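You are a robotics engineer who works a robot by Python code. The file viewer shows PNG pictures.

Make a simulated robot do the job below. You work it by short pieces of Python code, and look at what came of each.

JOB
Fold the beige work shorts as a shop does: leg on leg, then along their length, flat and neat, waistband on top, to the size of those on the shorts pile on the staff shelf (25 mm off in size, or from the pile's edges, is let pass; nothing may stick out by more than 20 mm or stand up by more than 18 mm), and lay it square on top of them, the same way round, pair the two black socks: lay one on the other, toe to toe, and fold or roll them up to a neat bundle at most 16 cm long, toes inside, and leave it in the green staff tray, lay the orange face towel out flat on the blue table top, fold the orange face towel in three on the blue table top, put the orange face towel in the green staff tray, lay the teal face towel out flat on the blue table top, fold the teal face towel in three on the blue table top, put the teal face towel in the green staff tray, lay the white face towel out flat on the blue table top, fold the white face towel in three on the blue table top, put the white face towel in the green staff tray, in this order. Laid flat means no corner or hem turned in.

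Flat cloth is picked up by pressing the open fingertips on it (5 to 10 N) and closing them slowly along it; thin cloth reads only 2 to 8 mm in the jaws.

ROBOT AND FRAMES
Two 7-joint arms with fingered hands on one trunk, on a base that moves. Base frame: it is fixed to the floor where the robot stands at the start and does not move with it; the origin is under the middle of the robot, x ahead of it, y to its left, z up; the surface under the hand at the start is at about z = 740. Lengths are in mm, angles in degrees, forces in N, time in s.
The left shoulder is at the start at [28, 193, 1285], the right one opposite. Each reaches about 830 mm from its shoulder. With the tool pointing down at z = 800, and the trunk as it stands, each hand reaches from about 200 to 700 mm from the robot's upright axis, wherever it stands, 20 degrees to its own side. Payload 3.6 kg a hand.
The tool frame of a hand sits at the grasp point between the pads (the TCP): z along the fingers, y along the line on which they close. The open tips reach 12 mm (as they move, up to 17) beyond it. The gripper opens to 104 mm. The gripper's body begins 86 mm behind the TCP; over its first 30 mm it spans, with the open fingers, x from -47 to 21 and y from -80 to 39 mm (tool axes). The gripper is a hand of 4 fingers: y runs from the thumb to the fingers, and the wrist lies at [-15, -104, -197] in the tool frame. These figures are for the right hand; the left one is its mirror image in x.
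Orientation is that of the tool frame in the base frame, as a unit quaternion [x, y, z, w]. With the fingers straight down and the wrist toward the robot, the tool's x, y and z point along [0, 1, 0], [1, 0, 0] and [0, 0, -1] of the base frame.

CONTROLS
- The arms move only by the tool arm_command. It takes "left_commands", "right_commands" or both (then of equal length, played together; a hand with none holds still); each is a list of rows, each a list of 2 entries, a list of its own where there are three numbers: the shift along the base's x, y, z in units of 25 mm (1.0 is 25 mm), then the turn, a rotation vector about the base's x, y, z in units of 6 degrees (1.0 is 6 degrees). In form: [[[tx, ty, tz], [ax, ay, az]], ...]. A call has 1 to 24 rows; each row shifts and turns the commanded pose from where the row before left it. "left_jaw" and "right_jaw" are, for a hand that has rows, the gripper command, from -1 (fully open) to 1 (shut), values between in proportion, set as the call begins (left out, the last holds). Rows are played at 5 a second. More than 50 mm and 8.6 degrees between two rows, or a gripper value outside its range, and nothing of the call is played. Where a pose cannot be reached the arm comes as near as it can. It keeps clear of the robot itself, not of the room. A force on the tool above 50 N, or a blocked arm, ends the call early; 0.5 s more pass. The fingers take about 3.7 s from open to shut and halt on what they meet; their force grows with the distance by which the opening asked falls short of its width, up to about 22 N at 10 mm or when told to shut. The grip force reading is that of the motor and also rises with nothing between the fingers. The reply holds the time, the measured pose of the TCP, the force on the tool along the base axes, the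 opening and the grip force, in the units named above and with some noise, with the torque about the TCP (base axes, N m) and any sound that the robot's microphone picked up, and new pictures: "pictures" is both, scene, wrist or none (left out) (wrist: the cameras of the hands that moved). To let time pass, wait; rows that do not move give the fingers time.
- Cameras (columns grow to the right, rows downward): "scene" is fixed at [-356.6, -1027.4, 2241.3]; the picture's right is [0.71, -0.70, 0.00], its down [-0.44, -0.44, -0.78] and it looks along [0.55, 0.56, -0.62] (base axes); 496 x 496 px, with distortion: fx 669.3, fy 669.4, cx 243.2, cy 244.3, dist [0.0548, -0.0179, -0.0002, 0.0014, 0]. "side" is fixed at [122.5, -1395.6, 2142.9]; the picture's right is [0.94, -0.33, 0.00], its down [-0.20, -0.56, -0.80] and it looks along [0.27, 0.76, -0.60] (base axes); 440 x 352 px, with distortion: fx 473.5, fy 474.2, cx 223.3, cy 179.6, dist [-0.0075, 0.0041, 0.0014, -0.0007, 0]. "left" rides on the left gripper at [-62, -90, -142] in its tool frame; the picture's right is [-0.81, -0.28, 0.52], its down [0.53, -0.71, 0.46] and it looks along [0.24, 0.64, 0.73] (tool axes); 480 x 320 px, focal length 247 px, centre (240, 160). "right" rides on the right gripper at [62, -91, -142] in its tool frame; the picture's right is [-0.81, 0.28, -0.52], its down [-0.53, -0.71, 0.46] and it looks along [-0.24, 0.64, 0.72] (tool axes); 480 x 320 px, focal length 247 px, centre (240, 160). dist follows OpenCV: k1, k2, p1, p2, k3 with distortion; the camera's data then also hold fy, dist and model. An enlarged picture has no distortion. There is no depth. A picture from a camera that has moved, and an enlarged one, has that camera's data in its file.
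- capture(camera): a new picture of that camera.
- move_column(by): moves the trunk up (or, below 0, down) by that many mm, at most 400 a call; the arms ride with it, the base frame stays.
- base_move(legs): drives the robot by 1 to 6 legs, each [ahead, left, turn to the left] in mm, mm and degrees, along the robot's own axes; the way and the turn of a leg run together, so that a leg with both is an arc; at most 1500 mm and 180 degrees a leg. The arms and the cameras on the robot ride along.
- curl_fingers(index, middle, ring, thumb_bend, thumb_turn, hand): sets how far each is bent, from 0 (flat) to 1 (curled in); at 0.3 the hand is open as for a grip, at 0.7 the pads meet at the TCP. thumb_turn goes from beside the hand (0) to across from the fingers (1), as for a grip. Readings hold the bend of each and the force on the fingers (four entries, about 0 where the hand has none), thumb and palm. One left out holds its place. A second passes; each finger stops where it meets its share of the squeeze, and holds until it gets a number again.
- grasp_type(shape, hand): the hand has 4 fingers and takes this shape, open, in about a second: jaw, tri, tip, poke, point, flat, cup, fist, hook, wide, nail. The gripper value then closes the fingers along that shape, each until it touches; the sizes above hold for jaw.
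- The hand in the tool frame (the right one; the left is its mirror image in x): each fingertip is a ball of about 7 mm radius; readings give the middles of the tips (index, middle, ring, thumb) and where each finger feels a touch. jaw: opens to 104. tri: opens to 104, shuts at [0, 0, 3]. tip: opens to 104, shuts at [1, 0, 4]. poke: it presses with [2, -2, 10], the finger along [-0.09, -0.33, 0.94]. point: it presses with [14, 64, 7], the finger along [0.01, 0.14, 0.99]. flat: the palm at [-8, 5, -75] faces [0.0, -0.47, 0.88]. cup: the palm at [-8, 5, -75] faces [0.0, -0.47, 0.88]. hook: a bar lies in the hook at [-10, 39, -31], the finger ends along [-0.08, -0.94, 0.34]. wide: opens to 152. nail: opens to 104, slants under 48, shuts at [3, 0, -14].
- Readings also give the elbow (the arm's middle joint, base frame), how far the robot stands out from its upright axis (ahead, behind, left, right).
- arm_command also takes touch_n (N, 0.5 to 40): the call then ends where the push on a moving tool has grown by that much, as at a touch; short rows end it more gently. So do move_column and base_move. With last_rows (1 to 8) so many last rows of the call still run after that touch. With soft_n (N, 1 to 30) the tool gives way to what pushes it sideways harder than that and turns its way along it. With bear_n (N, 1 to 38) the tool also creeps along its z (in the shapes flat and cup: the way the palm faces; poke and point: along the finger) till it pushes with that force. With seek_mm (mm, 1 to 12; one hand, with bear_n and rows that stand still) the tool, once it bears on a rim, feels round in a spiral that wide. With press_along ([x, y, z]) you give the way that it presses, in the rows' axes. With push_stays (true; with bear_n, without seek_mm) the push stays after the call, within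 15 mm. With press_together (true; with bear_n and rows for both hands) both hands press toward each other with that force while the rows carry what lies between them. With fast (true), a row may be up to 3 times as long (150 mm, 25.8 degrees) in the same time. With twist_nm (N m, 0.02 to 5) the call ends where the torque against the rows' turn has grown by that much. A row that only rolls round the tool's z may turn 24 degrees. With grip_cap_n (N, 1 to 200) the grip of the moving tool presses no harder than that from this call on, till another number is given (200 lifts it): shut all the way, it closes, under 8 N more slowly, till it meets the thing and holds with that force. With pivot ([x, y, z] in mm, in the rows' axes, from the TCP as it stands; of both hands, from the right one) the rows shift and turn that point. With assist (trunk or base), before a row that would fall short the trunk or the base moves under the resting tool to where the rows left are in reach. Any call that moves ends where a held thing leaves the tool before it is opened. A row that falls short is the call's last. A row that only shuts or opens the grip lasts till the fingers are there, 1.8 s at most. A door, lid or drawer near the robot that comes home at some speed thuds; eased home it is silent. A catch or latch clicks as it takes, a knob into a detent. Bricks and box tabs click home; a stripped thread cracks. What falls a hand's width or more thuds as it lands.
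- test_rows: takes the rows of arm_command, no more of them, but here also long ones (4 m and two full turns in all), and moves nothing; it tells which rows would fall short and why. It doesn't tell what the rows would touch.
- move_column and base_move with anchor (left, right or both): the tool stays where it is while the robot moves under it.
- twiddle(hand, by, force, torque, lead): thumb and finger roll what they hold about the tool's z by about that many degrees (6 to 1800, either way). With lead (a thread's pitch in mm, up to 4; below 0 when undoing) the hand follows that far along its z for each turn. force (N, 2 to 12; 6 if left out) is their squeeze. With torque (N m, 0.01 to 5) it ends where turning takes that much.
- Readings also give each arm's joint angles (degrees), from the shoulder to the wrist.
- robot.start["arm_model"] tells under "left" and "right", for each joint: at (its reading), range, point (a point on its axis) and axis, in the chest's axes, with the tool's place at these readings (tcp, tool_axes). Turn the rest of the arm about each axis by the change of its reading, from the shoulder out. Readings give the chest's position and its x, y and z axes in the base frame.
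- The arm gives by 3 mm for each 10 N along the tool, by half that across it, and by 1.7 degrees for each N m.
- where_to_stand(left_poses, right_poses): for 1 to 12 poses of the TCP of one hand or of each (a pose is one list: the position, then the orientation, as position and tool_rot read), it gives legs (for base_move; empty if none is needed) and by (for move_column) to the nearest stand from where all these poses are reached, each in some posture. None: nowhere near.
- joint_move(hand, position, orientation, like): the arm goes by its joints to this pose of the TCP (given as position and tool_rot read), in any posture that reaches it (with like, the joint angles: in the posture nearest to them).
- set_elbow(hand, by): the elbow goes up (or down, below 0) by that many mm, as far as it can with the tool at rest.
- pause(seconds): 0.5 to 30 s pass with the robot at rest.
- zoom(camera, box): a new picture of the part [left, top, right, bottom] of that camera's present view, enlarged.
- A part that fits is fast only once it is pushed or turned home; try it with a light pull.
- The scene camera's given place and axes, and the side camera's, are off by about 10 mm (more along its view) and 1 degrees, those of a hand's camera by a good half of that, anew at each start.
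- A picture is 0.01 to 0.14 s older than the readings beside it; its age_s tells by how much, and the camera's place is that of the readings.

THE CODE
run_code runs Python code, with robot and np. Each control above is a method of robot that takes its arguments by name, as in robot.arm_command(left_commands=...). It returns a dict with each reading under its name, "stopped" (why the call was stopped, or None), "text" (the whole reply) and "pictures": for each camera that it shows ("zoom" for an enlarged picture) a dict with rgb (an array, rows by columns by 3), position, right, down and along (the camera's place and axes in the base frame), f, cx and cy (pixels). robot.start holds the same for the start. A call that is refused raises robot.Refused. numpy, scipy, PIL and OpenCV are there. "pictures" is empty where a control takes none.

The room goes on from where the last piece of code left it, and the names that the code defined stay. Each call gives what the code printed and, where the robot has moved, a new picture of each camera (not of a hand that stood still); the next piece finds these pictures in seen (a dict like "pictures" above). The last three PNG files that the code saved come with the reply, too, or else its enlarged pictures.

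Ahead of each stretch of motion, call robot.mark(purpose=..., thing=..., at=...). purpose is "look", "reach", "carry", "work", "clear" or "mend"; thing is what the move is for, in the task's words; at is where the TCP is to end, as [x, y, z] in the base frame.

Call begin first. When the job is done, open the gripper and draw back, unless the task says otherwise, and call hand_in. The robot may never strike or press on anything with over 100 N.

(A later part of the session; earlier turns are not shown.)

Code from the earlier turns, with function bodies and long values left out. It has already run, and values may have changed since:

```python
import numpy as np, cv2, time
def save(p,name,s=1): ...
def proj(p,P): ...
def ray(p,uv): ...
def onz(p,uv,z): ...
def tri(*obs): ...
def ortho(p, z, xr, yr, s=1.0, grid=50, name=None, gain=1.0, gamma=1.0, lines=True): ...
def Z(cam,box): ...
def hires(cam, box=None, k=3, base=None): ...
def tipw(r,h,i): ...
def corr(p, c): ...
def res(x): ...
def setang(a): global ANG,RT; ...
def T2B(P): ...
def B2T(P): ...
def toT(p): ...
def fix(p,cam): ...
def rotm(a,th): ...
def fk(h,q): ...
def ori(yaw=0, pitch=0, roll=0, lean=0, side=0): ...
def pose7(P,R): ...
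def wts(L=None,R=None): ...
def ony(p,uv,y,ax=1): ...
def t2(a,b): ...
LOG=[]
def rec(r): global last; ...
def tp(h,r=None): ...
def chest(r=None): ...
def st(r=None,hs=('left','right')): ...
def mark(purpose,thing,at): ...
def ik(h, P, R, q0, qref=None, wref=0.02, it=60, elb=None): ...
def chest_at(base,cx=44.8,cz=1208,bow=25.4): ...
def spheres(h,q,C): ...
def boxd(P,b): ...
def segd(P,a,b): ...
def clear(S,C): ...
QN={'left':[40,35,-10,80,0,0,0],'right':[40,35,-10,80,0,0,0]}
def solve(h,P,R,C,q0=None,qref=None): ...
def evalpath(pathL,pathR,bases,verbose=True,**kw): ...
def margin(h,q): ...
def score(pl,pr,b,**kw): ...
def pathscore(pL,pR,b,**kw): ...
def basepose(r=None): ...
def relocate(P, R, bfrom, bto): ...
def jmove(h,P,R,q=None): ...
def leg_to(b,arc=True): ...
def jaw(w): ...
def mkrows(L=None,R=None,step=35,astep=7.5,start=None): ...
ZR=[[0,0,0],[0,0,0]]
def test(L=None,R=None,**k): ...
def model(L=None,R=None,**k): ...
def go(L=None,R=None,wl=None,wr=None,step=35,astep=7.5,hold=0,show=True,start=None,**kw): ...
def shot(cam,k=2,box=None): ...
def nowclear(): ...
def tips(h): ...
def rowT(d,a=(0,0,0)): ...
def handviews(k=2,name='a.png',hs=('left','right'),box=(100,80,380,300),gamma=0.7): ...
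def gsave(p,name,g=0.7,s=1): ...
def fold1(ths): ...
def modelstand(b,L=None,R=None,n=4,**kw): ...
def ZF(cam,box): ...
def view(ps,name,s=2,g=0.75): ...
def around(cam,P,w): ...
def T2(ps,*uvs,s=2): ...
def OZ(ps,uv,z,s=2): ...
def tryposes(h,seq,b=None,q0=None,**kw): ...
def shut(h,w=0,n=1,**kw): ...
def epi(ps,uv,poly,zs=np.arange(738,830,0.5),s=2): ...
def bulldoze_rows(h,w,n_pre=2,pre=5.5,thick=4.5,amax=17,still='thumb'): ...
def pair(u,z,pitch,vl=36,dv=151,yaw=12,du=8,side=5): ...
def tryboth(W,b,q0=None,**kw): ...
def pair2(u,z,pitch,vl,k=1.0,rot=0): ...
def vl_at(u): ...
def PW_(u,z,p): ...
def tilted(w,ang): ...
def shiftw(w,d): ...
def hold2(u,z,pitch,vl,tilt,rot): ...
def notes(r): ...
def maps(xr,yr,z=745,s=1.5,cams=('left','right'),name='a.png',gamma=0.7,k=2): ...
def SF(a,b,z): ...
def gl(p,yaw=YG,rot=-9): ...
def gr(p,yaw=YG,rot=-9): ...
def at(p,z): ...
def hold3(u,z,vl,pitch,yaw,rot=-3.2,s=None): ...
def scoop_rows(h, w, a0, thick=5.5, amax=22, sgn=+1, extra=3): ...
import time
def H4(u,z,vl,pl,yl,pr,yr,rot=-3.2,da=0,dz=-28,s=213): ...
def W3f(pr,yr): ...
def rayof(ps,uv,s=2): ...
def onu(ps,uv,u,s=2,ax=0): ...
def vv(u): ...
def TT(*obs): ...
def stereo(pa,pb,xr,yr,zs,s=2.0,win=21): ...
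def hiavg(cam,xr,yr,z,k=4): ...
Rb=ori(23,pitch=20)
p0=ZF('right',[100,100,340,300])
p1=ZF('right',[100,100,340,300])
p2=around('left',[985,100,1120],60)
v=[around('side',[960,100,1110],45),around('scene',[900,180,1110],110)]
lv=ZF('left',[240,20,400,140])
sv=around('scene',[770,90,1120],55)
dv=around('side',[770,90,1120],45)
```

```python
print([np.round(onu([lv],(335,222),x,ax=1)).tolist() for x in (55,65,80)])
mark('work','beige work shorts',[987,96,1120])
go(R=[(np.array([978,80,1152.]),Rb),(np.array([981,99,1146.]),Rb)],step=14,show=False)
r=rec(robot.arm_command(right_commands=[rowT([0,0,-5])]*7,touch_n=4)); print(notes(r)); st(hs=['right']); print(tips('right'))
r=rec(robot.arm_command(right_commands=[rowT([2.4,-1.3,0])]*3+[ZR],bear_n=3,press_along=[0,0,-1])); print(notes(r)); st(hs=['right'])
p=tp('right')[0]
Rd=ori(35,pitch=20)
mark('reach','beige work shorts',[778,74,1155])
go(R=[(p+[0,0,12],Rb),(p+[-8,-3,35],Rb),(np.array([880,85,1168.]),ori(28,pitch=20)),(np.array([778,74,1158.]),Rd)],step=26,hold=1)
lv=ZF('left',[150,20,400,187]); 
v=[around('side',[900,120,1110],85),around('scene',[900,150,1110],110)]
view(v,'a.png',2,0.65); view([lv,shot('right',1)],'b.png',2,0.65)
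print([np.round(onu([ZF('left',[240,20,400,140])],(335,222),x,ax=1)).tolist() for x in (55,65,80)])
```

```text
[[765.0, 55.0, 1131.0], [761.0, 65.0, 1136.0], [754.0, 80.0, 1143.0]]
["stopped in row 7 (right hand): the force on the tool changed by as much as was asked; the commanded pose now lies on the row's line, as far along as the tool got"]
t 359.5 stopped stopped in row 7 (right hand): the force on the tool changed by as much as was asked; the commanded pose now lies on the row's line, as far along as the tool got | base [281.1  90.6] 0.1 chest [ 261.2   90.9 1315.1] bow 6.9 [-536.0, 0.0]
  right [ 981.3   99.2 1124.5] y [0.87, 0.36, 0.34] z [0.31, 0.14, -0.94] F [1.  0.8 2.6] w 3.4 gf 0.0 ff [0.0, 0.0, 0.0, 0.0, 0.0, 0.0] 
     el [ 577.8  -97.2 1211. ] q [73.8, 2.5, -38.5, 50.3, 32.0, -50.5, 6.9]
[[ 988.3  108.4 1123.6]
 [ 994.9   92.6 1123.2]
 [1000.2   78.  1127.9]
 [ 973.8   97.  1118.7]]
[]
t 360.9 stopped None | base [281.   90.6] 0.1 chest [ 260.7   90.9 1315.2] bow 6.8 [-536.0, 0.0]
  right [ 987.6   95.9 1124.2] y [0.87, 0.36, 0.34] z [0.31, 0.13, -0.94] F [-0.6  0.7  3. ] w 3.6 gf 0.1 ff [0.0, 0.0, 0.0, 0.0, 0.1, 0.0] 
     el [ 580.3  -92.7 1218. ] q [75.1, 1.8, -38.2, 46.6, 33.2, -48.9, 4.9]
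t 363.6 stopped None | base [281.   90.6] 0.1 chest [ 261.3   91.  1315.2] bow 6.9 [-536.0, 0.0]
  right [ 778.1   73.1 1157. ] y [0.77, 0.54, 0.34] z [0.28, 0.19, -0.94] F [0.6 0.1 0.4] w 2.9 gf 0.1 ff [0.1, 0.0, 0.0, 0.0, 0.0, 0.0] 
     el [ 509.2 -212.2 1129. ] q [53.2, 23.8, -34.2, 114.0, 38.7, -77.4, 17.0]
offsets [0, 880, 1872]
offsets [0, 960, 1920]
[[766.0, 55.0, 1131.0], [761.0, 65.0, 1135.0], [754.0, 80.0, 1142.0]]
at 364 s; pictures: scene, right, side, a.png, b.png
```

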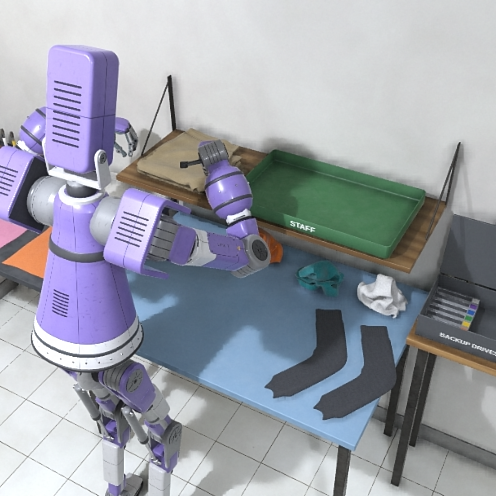

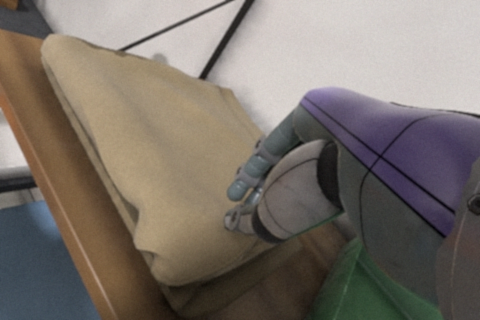

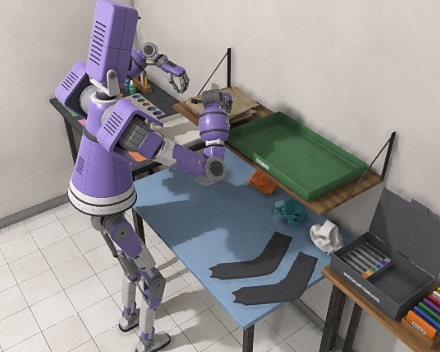

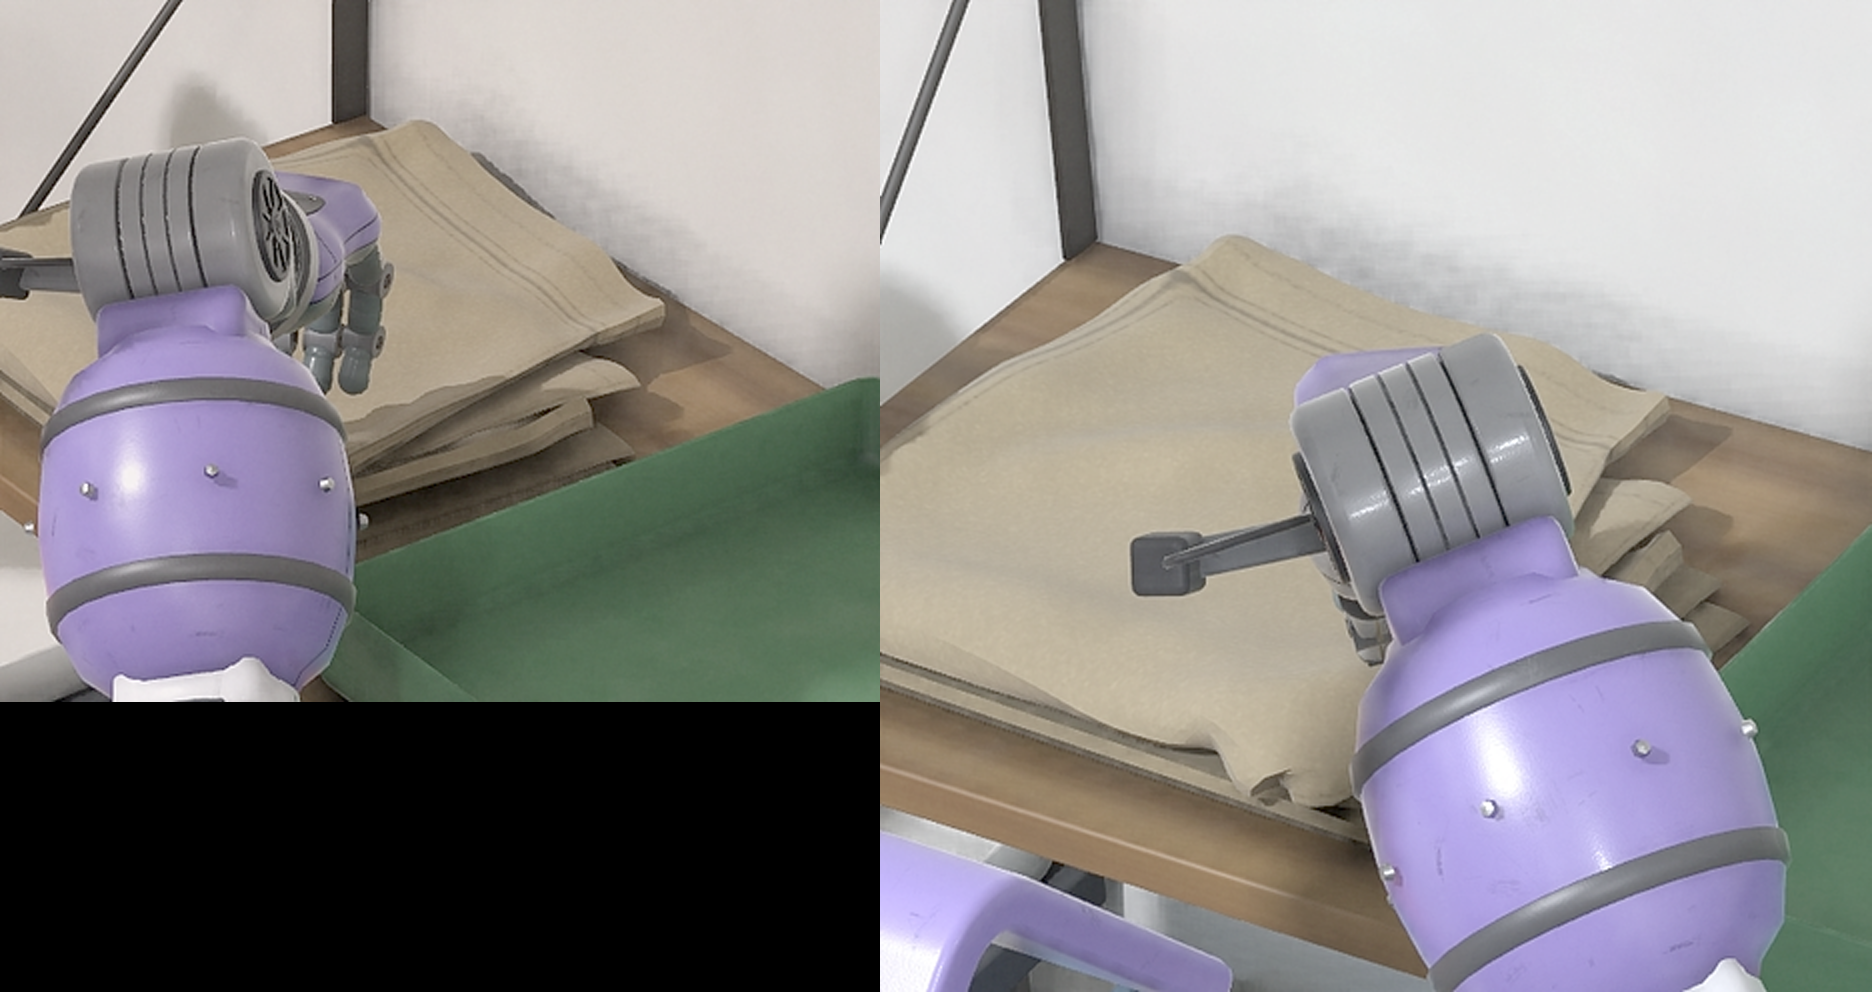

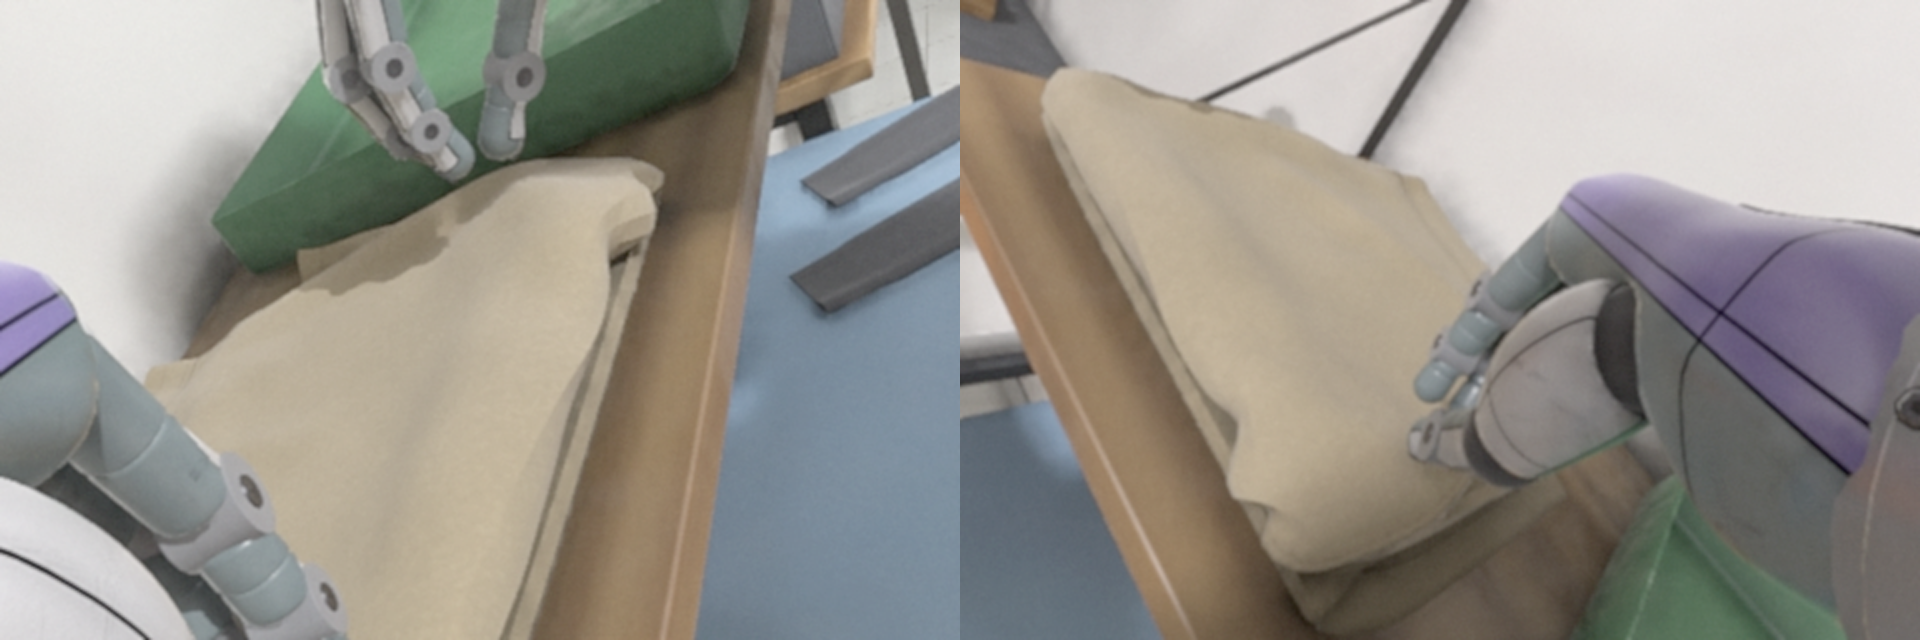

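```python
Rd2=ori(38,pitch=16)
mark('work','beige work shorts',[760,73,1122])
go(R=[(np.array([759,73,1148.]),Rd2)],step=14,show=False)
r=rec(robot.arm_command(right_commands=[rowT([0,0,-5])]*7,touch_n=6)); print(notes(r)); st(hs=['right']); print(tips('right'))
p=tp('right')[0]
mark('clear','beige work shorts',[690,-40,1185])
WR=[(p+[0,0,14],Rd2),(p+[-8,-8,40],ori(38,pitch=20)),(np.array([690,-45,1190.]),ori(35,pitch=35))]
model(R=WR)
go(R=WR,step=22,hold=2)
v=[around('side',[880,160,1110],95),around('scene',[880,180,1110],120)]
lv=ZF('left',[150,20,400,187]); rv=shot('right',1)
view(v,'a.png',2,0.65); view([lv,rv],'b.png',2,0.65)
```

```text
["stopped in row 7 (right hand): the force on the tool changed by as much as was asked; the commanded pose now lies on the row's line, as far along as the tool got"]
t 366.3 stopped stopped in row 7 (right hand): the force on the tool changed by as much as was asked; the commanded pose now lies on the row's line, as far along as the tool got | base [281.1  90.6] 0.1 chest [ 260.9   91.  1315.1] bow 6.9 [-536.0, 0.0]
  right [ 758.7   73.9 1124. ] y [0.76, 0.59, 0.28] z [0.22, 0.18, -0.96] F [0.6 0.6 3.6] w 4.0 gf 0.0 ff [0.0, 0.1, 0.0, 0.1, 0.1, 0.0] 
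     el [ 496.7 -218.8 1117. ] q [50.0, 25.2, -35.5, 115.2, 40.5, -77.0, 15.4]
[[ 763.    84.5 1122.5]
 [ 773.4   70.  1122.7]
 [ 782.6   58.4 1126.8]
 [ 752.3   69.  1117.9]]
model right env (61, 'tray', 10, 1) body 139 err 0 jm 5 q [23.0, 46.0, -4.0, 139.0, 54.0, -60.0, 13.0]
t 368.6 stopped None | base [281.1  90.7] 0.1 chest [ 261.5   91.1 1315.2] bow 6.9 [-536.0, 0.0]
  right [ 691.1  -46.  1188.9] y [0.67, 0.47, 0.57] z [0.47, 0.33, -0.82] F [1.1 0.7 0.5] w 2.9 gf 0.1 ff [0.0, 0.0, 0.0, 0.0, 0.0, 0.0] 
     el [ 368.  -332.1 1119. ] q [23.0, 48.2, -5.0, 138.8, 53.9, -58.4, 13.6]
offsets [0, 880, 1872]
offsets [0, 960, 1920]
at 369 s; pictures: scene, right, side, a.png, b.png
```

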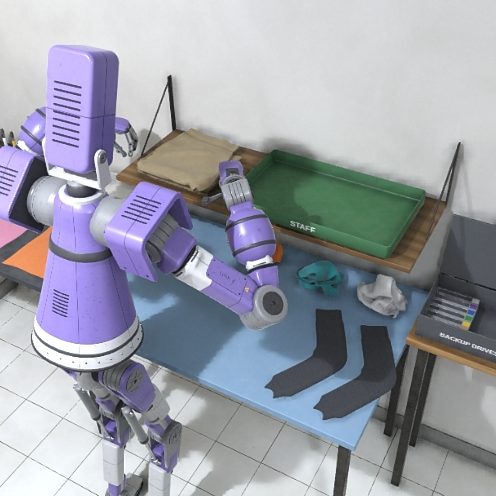

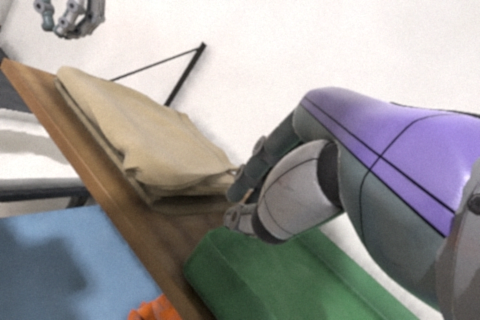

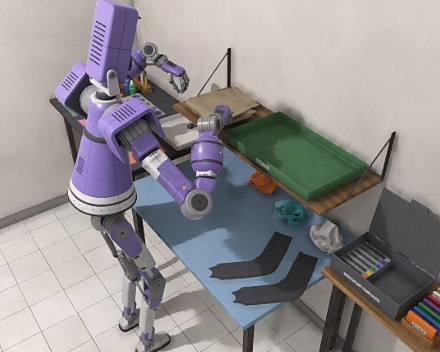

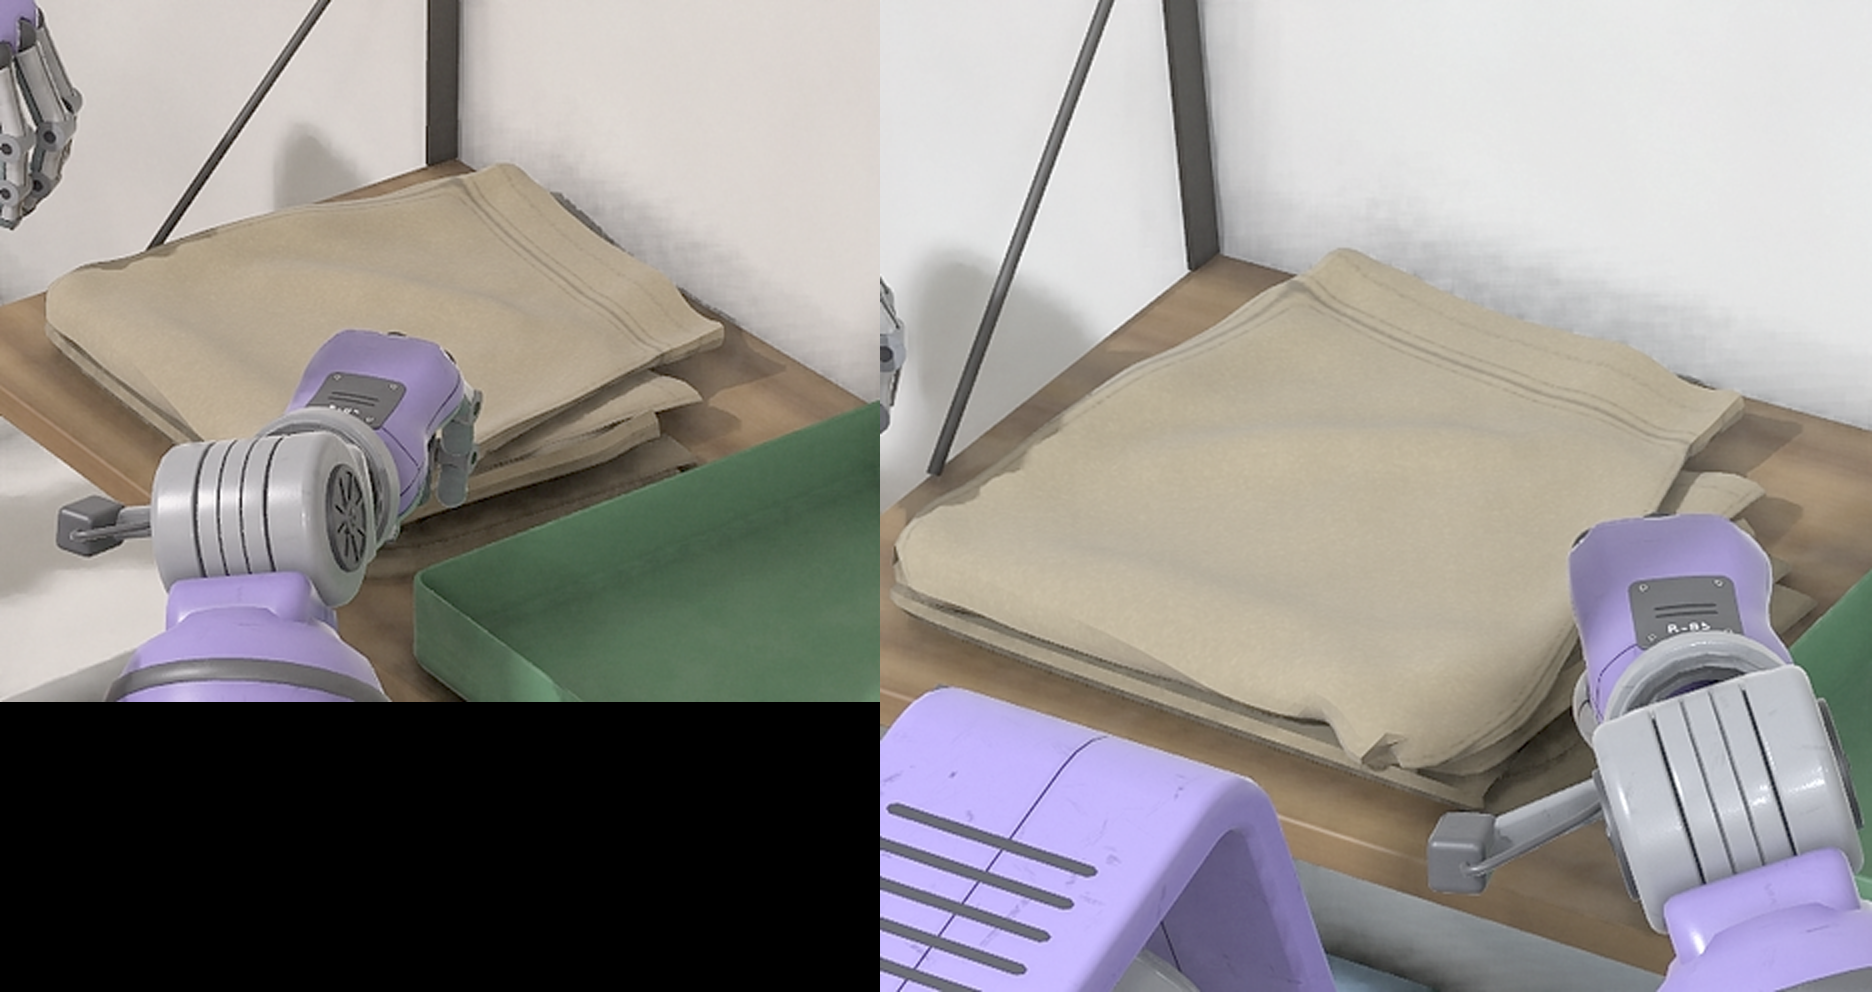

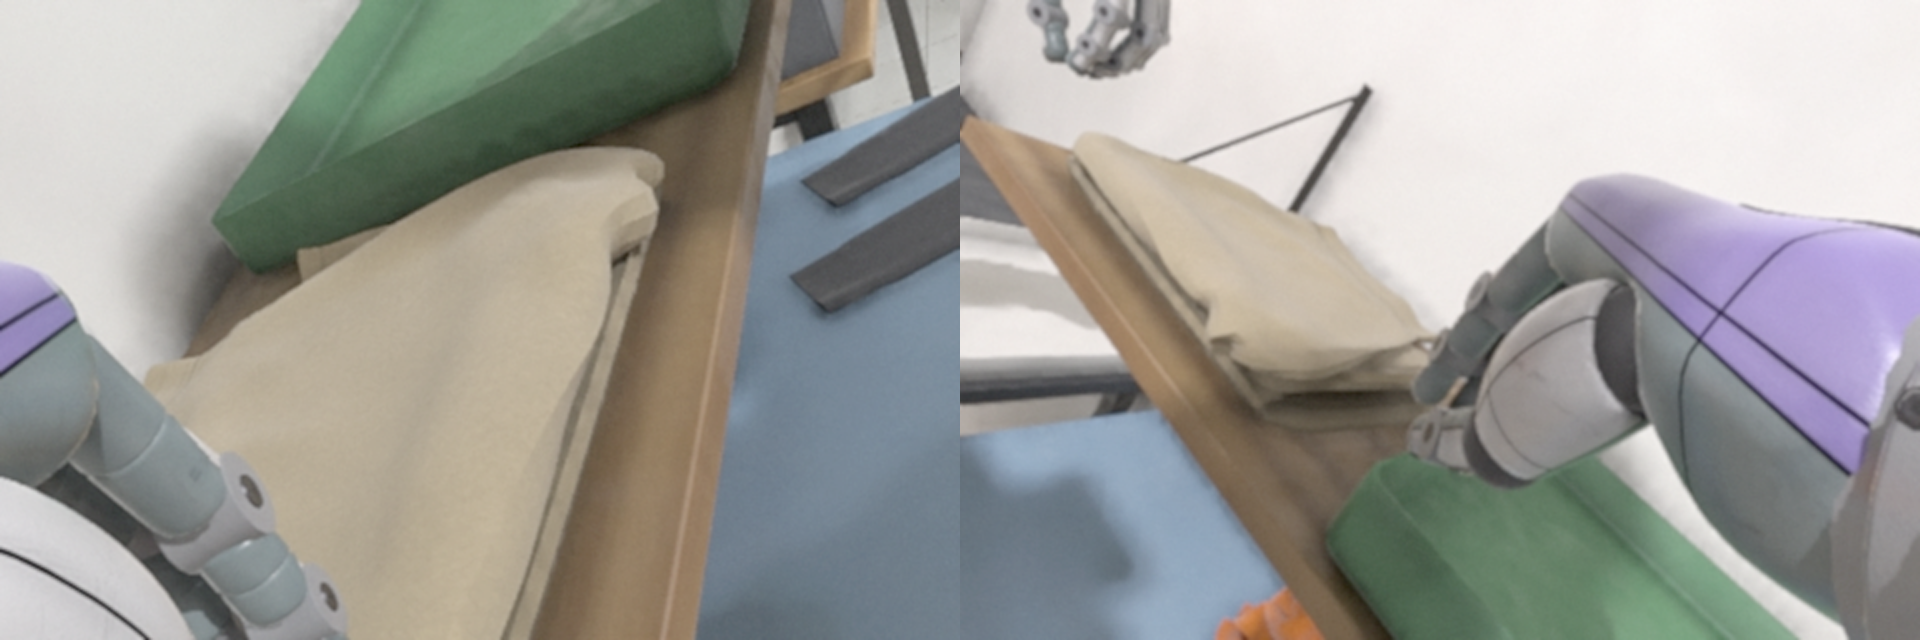

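```python
a=around('right',[760,70,1120],110); b=around('left',[750,70,1120],70); c=around('scene',[750,70,1120],45)
view([a,b],'a.png',2,0.6); view([c,around('right',[880,290,1120],130)],'b.png',2,0.6)
print(a['position'],b['position'])
print(T2(v,(47,330),(891,602)))
```

```text
offsets [0, 960, 1920]
offsets [0, 992, 1952]
[ 526.7  -83.4 1251.7] [ 612.1  394.3 1288.5]
(array([ 749.8,  323.2, 1094.8]), 1.2)
at 369 s; pictures: a.png, b.png
```

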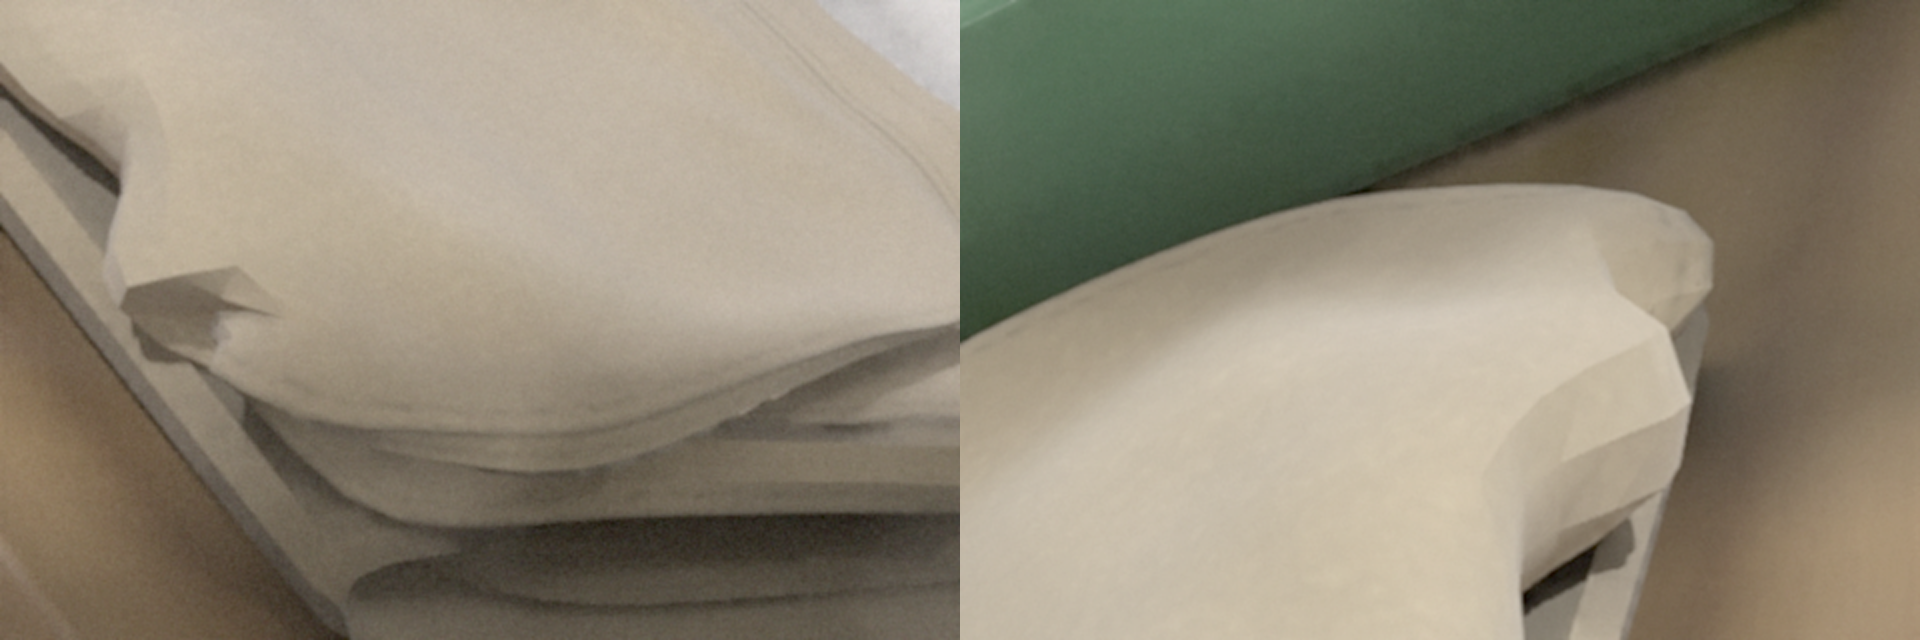

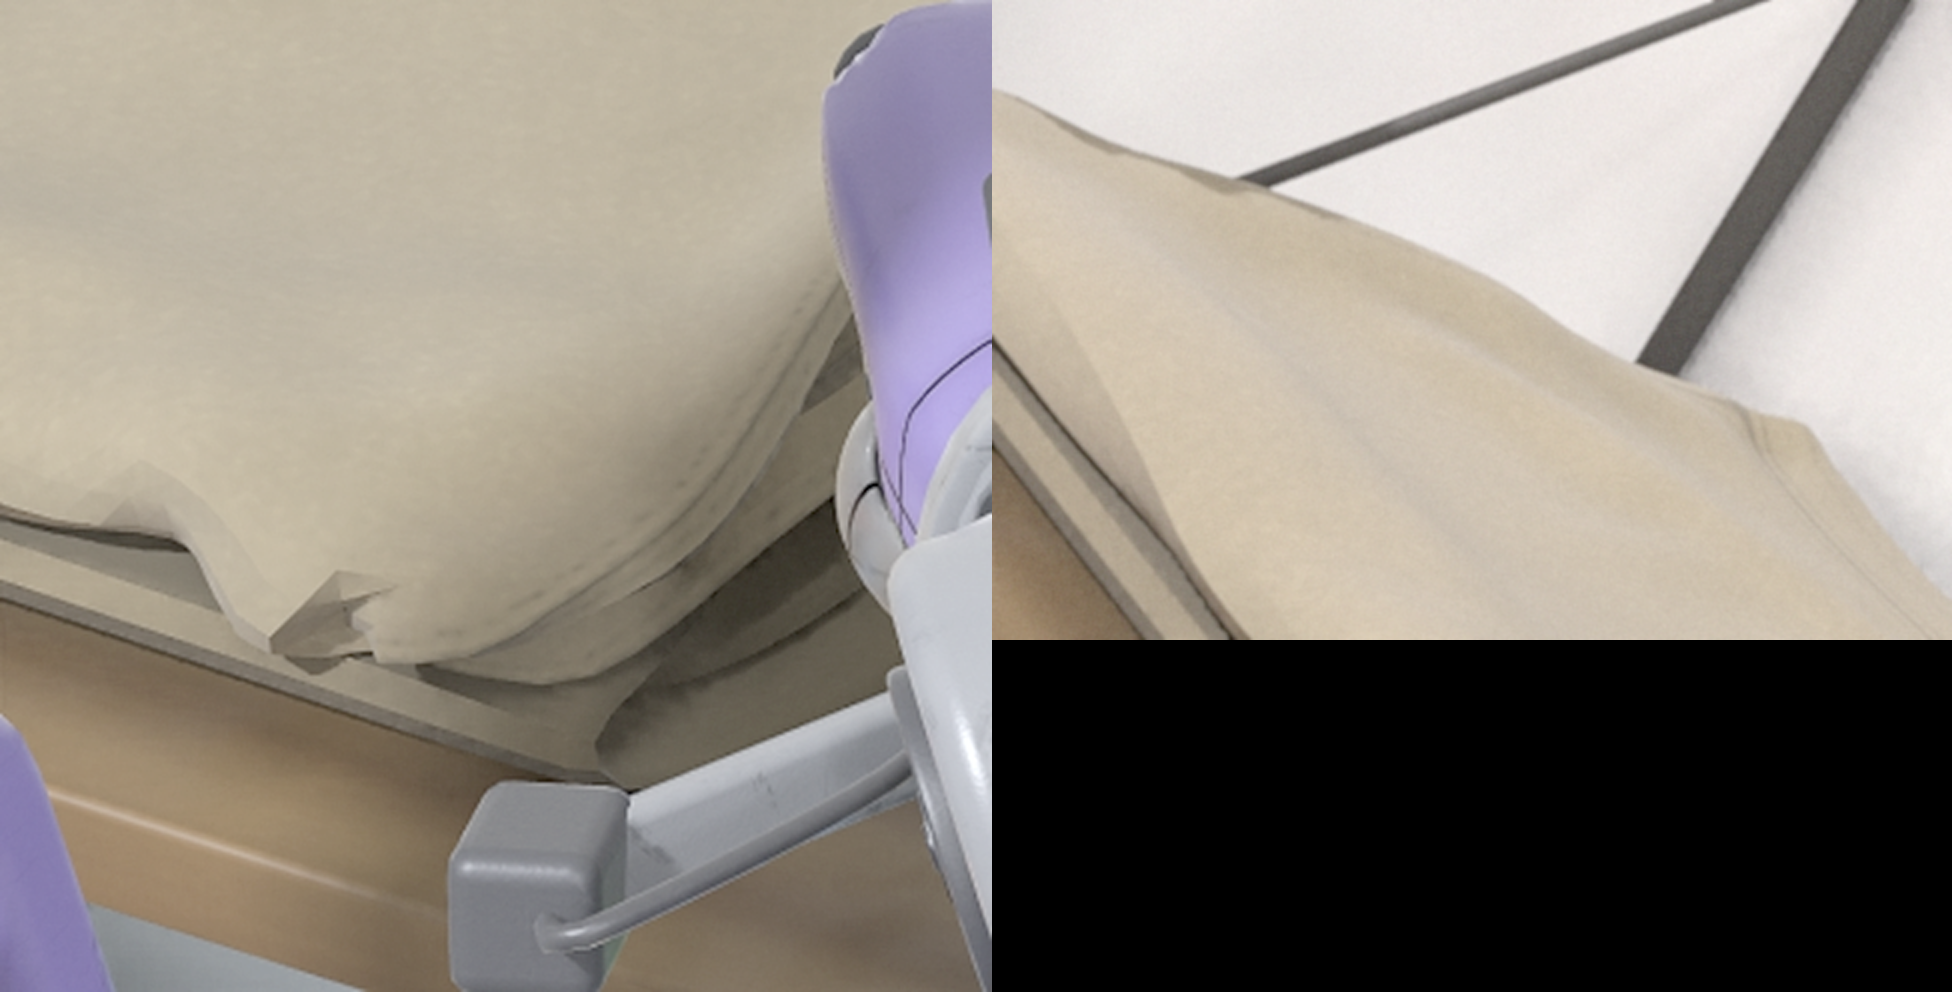

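```python
def curve3(pa,A,pb,B,s=2,zr=(1095,1160)):
    B=(np.array(B,float)+.5)/s-.5; t=np.linspace(0,1,60)[:,None]; C=np.vstack([B[i]+(B[i+1]-B[i])*t for i in range(len(B)-1)])
    out=[]
    for uv in A:
        zs=np.arange(*zr,0.5); P=np.array([onz(pa,((uv[0]+.5)/s-.5,(uv[1]+.5)/s-.5),z) for z in zs]); q=proj(pb,P)
        d=np.linalg.norm(q[:,None]-C[None],axis=2).min(1); i=d.argmin(); out.append((np.round(P[i]).tolist(),round(d[i],1)))
    return out
Bc=[(x-960,y) for x,y in [(1713,285),(1713,245),(1685,210),(1630,190),(1550,184),(1450,186),(1350,197),(1250,225),(1150,262),(1050,305),(962,343)]]
for o in curve3(a,[(200,362),(260,400),(330,425),(450,433),(560,435),(640,420),(720,388),(820,350)],b,Bc): print(o)
print(TT((a,(238,266)),(c,(340,571))),TT((a,(122,295)),(c,(272,638))), TT((a,(345,600)),(c,(597,745))))
```

```text
([719.0, 74.0, 1112.0], np.float64(30.1))
([724.0, 67.0, 1111.0], np.float64(10.2))
([727.0, 59.0, 1114.0], np.float64(1.8))
([737.0, 51.0, 1119.0], np.float64(2.4))
([750.0, 45.0, 1122.0], np.float64(0.6))
([763.0, 44.0, 1126.0], np.float64(1.5))
([780.0, 46.0, 1129.0], np.float64(0.8))
([809.0, 50.0, 1132.0], np.float64(1.3))
(array([ 727.5,   82.7, 1119.4]), array([1.1, 1.1])) (array([ 723.1,   91.8, 1107.6]), array([1.5, 1.5])) (array([ 805.3,   93. , 1040. ]), array([0.3, 0.3]))
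at 369 s; pictures: none, as the robot has not moved
```

```python
xr,yr=(370,860),(-650,-270)
SA=hiavg('scene',xr,yr,743,4); SB=hiavg('side',xr,yr,743,4)
save(np.hstack([ortho(p,744,xr,yr,2.2,grid=25,gamma=0.45) for p in (SA,SB)]),'a.png')
view([around('side',[796,-340,745],36),around('side',[430,-330,745],36)],'b.png',2,0.4)
```

```text
offsets [0, 880, 1760]
at 369 s; pictures: a.png, b.png
```

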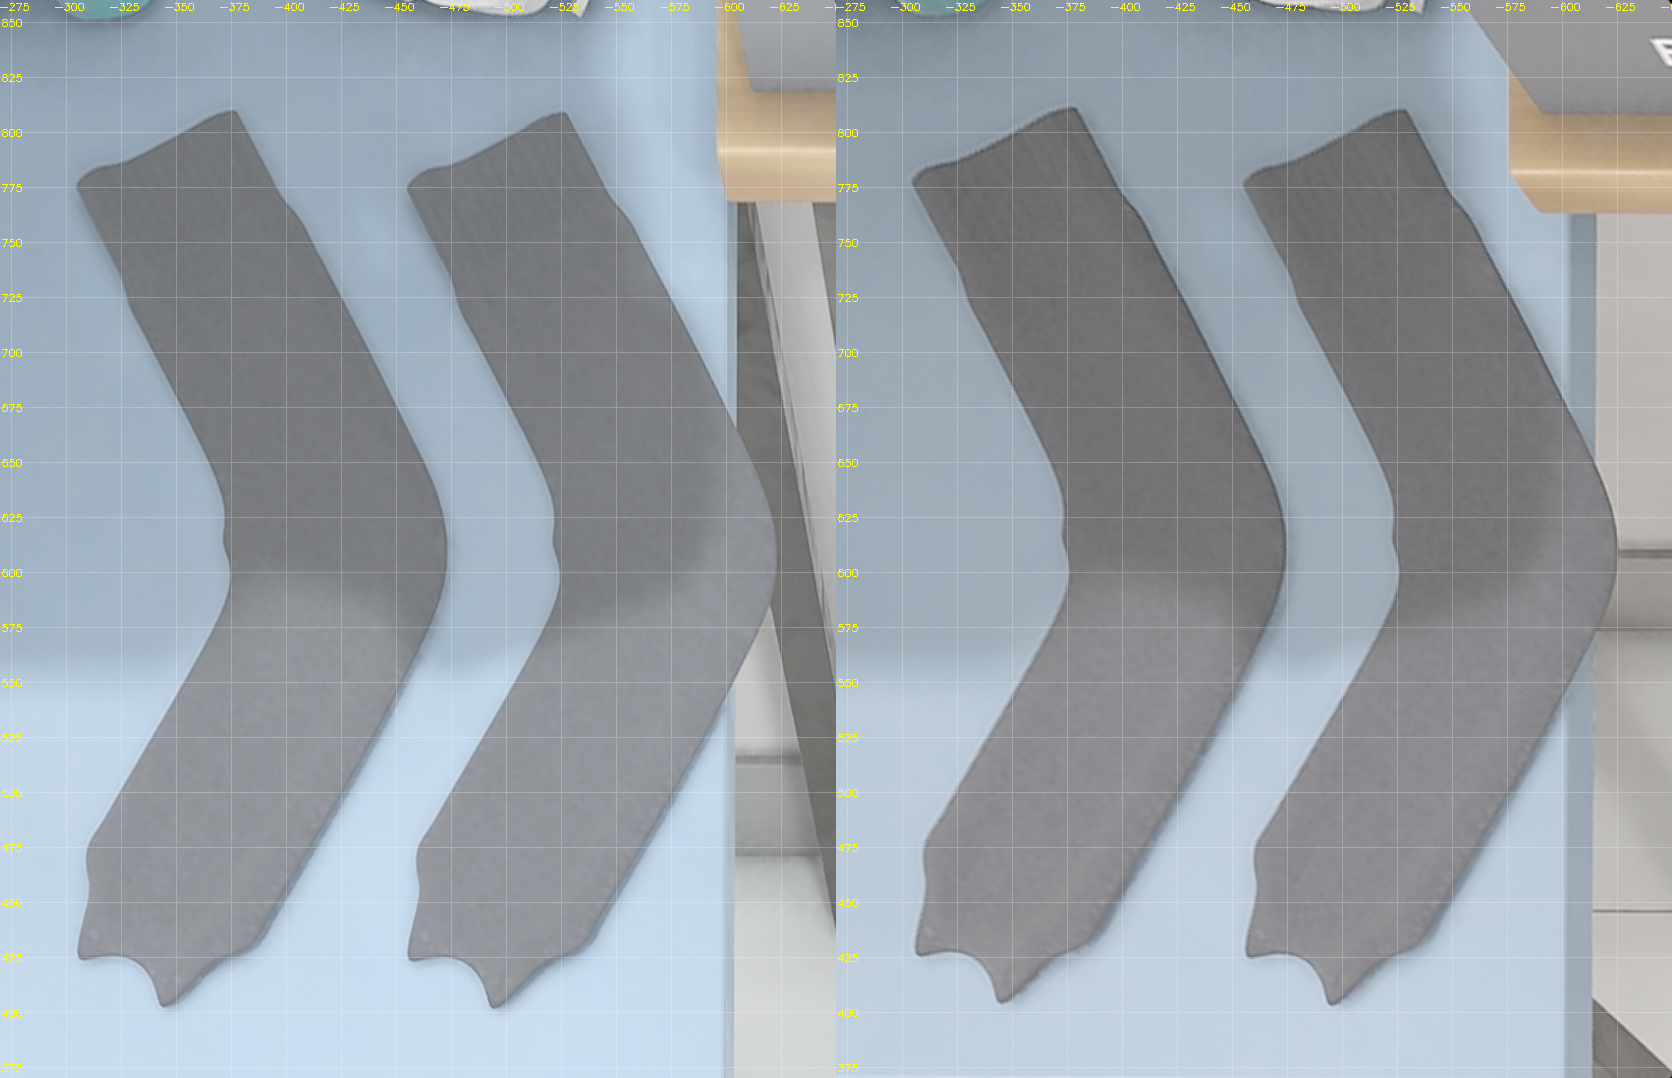

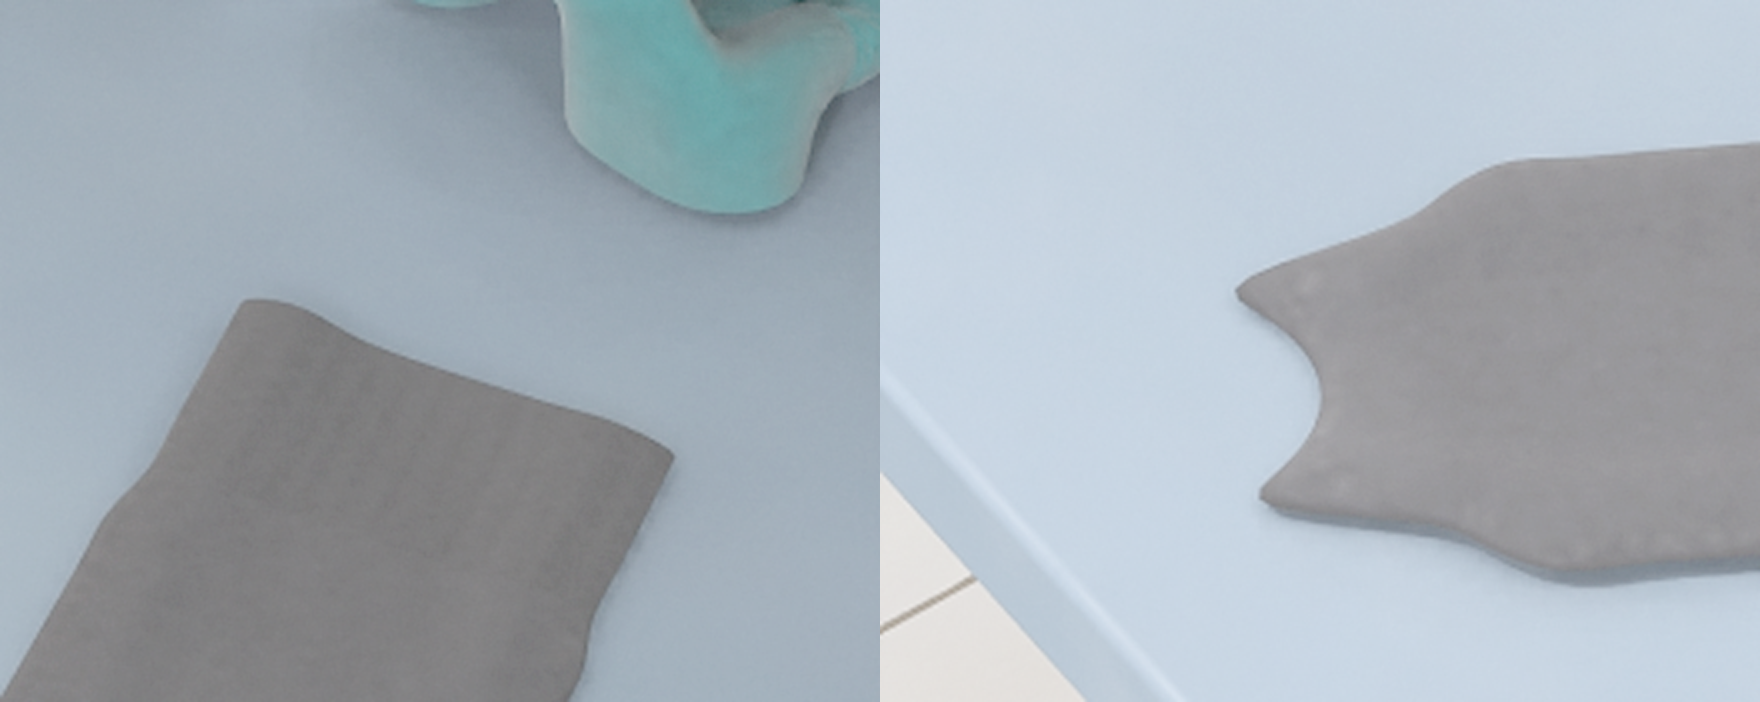

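```python
print(QN, robot.start['arm_model']['right']['range'], robot.start['arm_model']['left']['range'])
LOW=dict(cx=45,cz=1209.5,bow=25.3)
print(sorted(set((round(r['trunk travel left (down, up)'][1]), round(chest(r)[0][2]), round(np.degrees(np.arcsin(-chest(r)[1][2,0])))) for r in LOG))[::3])
```

```text
{'left': [40, 35, -10, 80, 0, 0, 0], 'right': [40, 35, -10, 80, 0, 0, 0]} [[-66.0, 170.0], [-23.0, 147.0], [-147.0, 147.0], [2.0, 144.0], [-164.0, 164.0], [-115.0, 115.0], [-172.0, 172.0]] [[-66.0, 170.0], [-23.0, 147.0], [-147.0, 147.0], [2.0, 144.0], [-164.0, 164.0], [-115.0, 115.0], [-172.0, 172.0]]
[(0, 1315, 7), (104, 1209, 25), (105, 1209, 25)]
at 369 s; pictures: none, as the robot has not moved
```

```python
def A(*x): return np.array(x,float)
def score(b,seq,K=LOW,verbose=False):
    C=chest_at(b,**K); q={h:np.array(QN[h],float) for h in ('left','right')}; worst=dict(e=0,env=999,body=999,jm=999,arms=999)
    for w in seq:
        S={}; line=''
        for h,pa in zip(('left','right'),w):
            if pa is None: continue
            q[h],e=solve(h,*pa,C,q[h],QN[h]); S[h]=spheres(h,q[h],C); cl,bd=clear((S[h][0][:8],S[h][1][:8]),C)
            worst['e']=max(worst['e'],round(e)); worst['env']=min(worst['env'],cl[2]); worst['body']=min(worst['body'],bd); worst['jm']=min(worst['jm'],round(margin(h,q[h])))
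            line+=f"{h[0]} e{e:.0f} {np.round(q[h]).astype(int).tolist()} {cl} b{bd} | "
        if len(S)==2:
            d=round((np.linalg.norm(S['left'][0][:,None]-S['right'][0][None],axis=2)-S['left'][1][:,None]-S['right'][1][None]).min()); worst['arms']=min(worst['arms'],d); line+=f'arms {d}'
        if verbose: print(line)
    return worst
seqA=[((A(451,-494,752),ori(-29)),(A(762,-507,752),ori(27))),((A(461,-430,820),ori(-29,pitch=0)),(A(752,-440,820),ori(27,pitch=22))),((A(451,-344,755),ori(-29)),(A(762,-357,755),ori(27))),
      ((A(445,-340,752),ori(-29)),None),((A(530,-385,880),ori(-25,pitch=10)),None),((A(625,-420,770),ori(-20,pitch=-20)),None),((A(545,-398,760),ori(-29,pitch=5)),None),((A(690,-392,785),ori(20,pitch=-20)),None)]
seqB=[((A(762,-507,752),ori(27-60)),(A(451,-494,752),ori(-29))),((A(752,-440,820),ori(-33,pitch=22)),(A(461,-430,820),ori(-29,pitch=0))),((A(762,-357,755),ori(-33)),(A(451,-344,755),ori(-29)))]
t0=time.time()
for u in (110,160,200):
    for v_ in (-280,-340,-400):
        for hd in (-10,5,20):
            if np.hypot(u-432,v_+550)<282: continue
            print((u,v_,hd),score(A(u,v_,hd),seqA))
print(time.time()-t0)
```

```text
(110, -280, -10) {'e': 1, 'env': 26, 'body': -13, 'jm': 5, 'arms': 29}
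(110, -280, 5) {'e': 130, 'env': 32, 'body': -16, 'jm': 1, 'arms': 36}
(110, -280, 20) {'e': 299, 'env': 41, 'body': -11, 'jm': 1, 'arms': 70}
(110, -340, -10) {'e': 2, 'env': 26, 'body': -23, 'jm': 4, 'arms': 44}
(110, -340, 5) {'e': 19, 'env': 27, 'body': -18, 'jm': 1, 'arms': 56}
(110, -340, 20) {'e': 224, 'env': 44, 'body': -23, 'jm': 1, 'arms': 70}
(110, -400, -10) {'e': 46, 'env': 26, 'body': -5, 'jm': 1, 'arms': 52}
(110, -400, 5) {'e': 0, 'env': 26, 'body': 1, 'jm': 5, 'arms': 63}
(110, -400, 20) {'e': 144, 'env': 44, 'body': -4, 'jm': 1, 'arms': 70}
(160, -280, -10) {'e': 0, 'env': 26, 'body': -52, 'jm': 5, 'arms': 29}
(160, -280, 5) {'e': 48, 'env': 32, 'body': -58, 'jm': 1, 'arms': 58}
(160, -280, 20) {'e': 213, 'env': 44, 'body': -64, 'jm': 1, 'arms': 70}
(160, -340, -10) {'e': 0, 'env': 26, 'body': -63, 'jm': 4, 'arms': 48}
(160, -340, 5) {'e': 2, 'env': 26, 'body': -58, 'jm': 1, 'arms': 67}
(160, -340, 20) {'e': 119, 'env': 44, 'body': -60, 'jm': 1, 'arms': 70}
(160, -400, -10) {'e': 23, 'env': 26, 'body': -40, 'jm': 1, 'arms': 56}
(160, -400, 5) {'e': 0, 'env': 26, 'body': -32, 'jm': 5, 'arms': 67}
(160, -400, 20) {'e': 43, 'env': 36, 'body': -31, 'jm': 1, 'arms': 70}
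(200, -280, -10) {'e': 0, 'env': 26, 'body': -82, 'jm': 3, 'arms': 40}
(200, -280, 5) {'e': 28, 'env': 31, 'body': -89, 'jm': 1, 'arms': 70}
(200, -280, 20) {'e': 150, 'env': 44, 'body': -102, 'jm': 1, 'arms': 70}
(200, -340, -10) {'e': 10, 'env': 26, 'body': -85, 'jm': 1, 'arms': 57}
(200, -340, 5) {'e': 1, 'env': 26, 'body': -83, 'jm': 1, 'arms': 70}
(200, -340, 20) {'e': 67, 'env': 44, 'body': -84, 'jm': 1, 'arms': 70}
2.7114081382751465
at 369 s; pictures: none, as the robot has not moved
```

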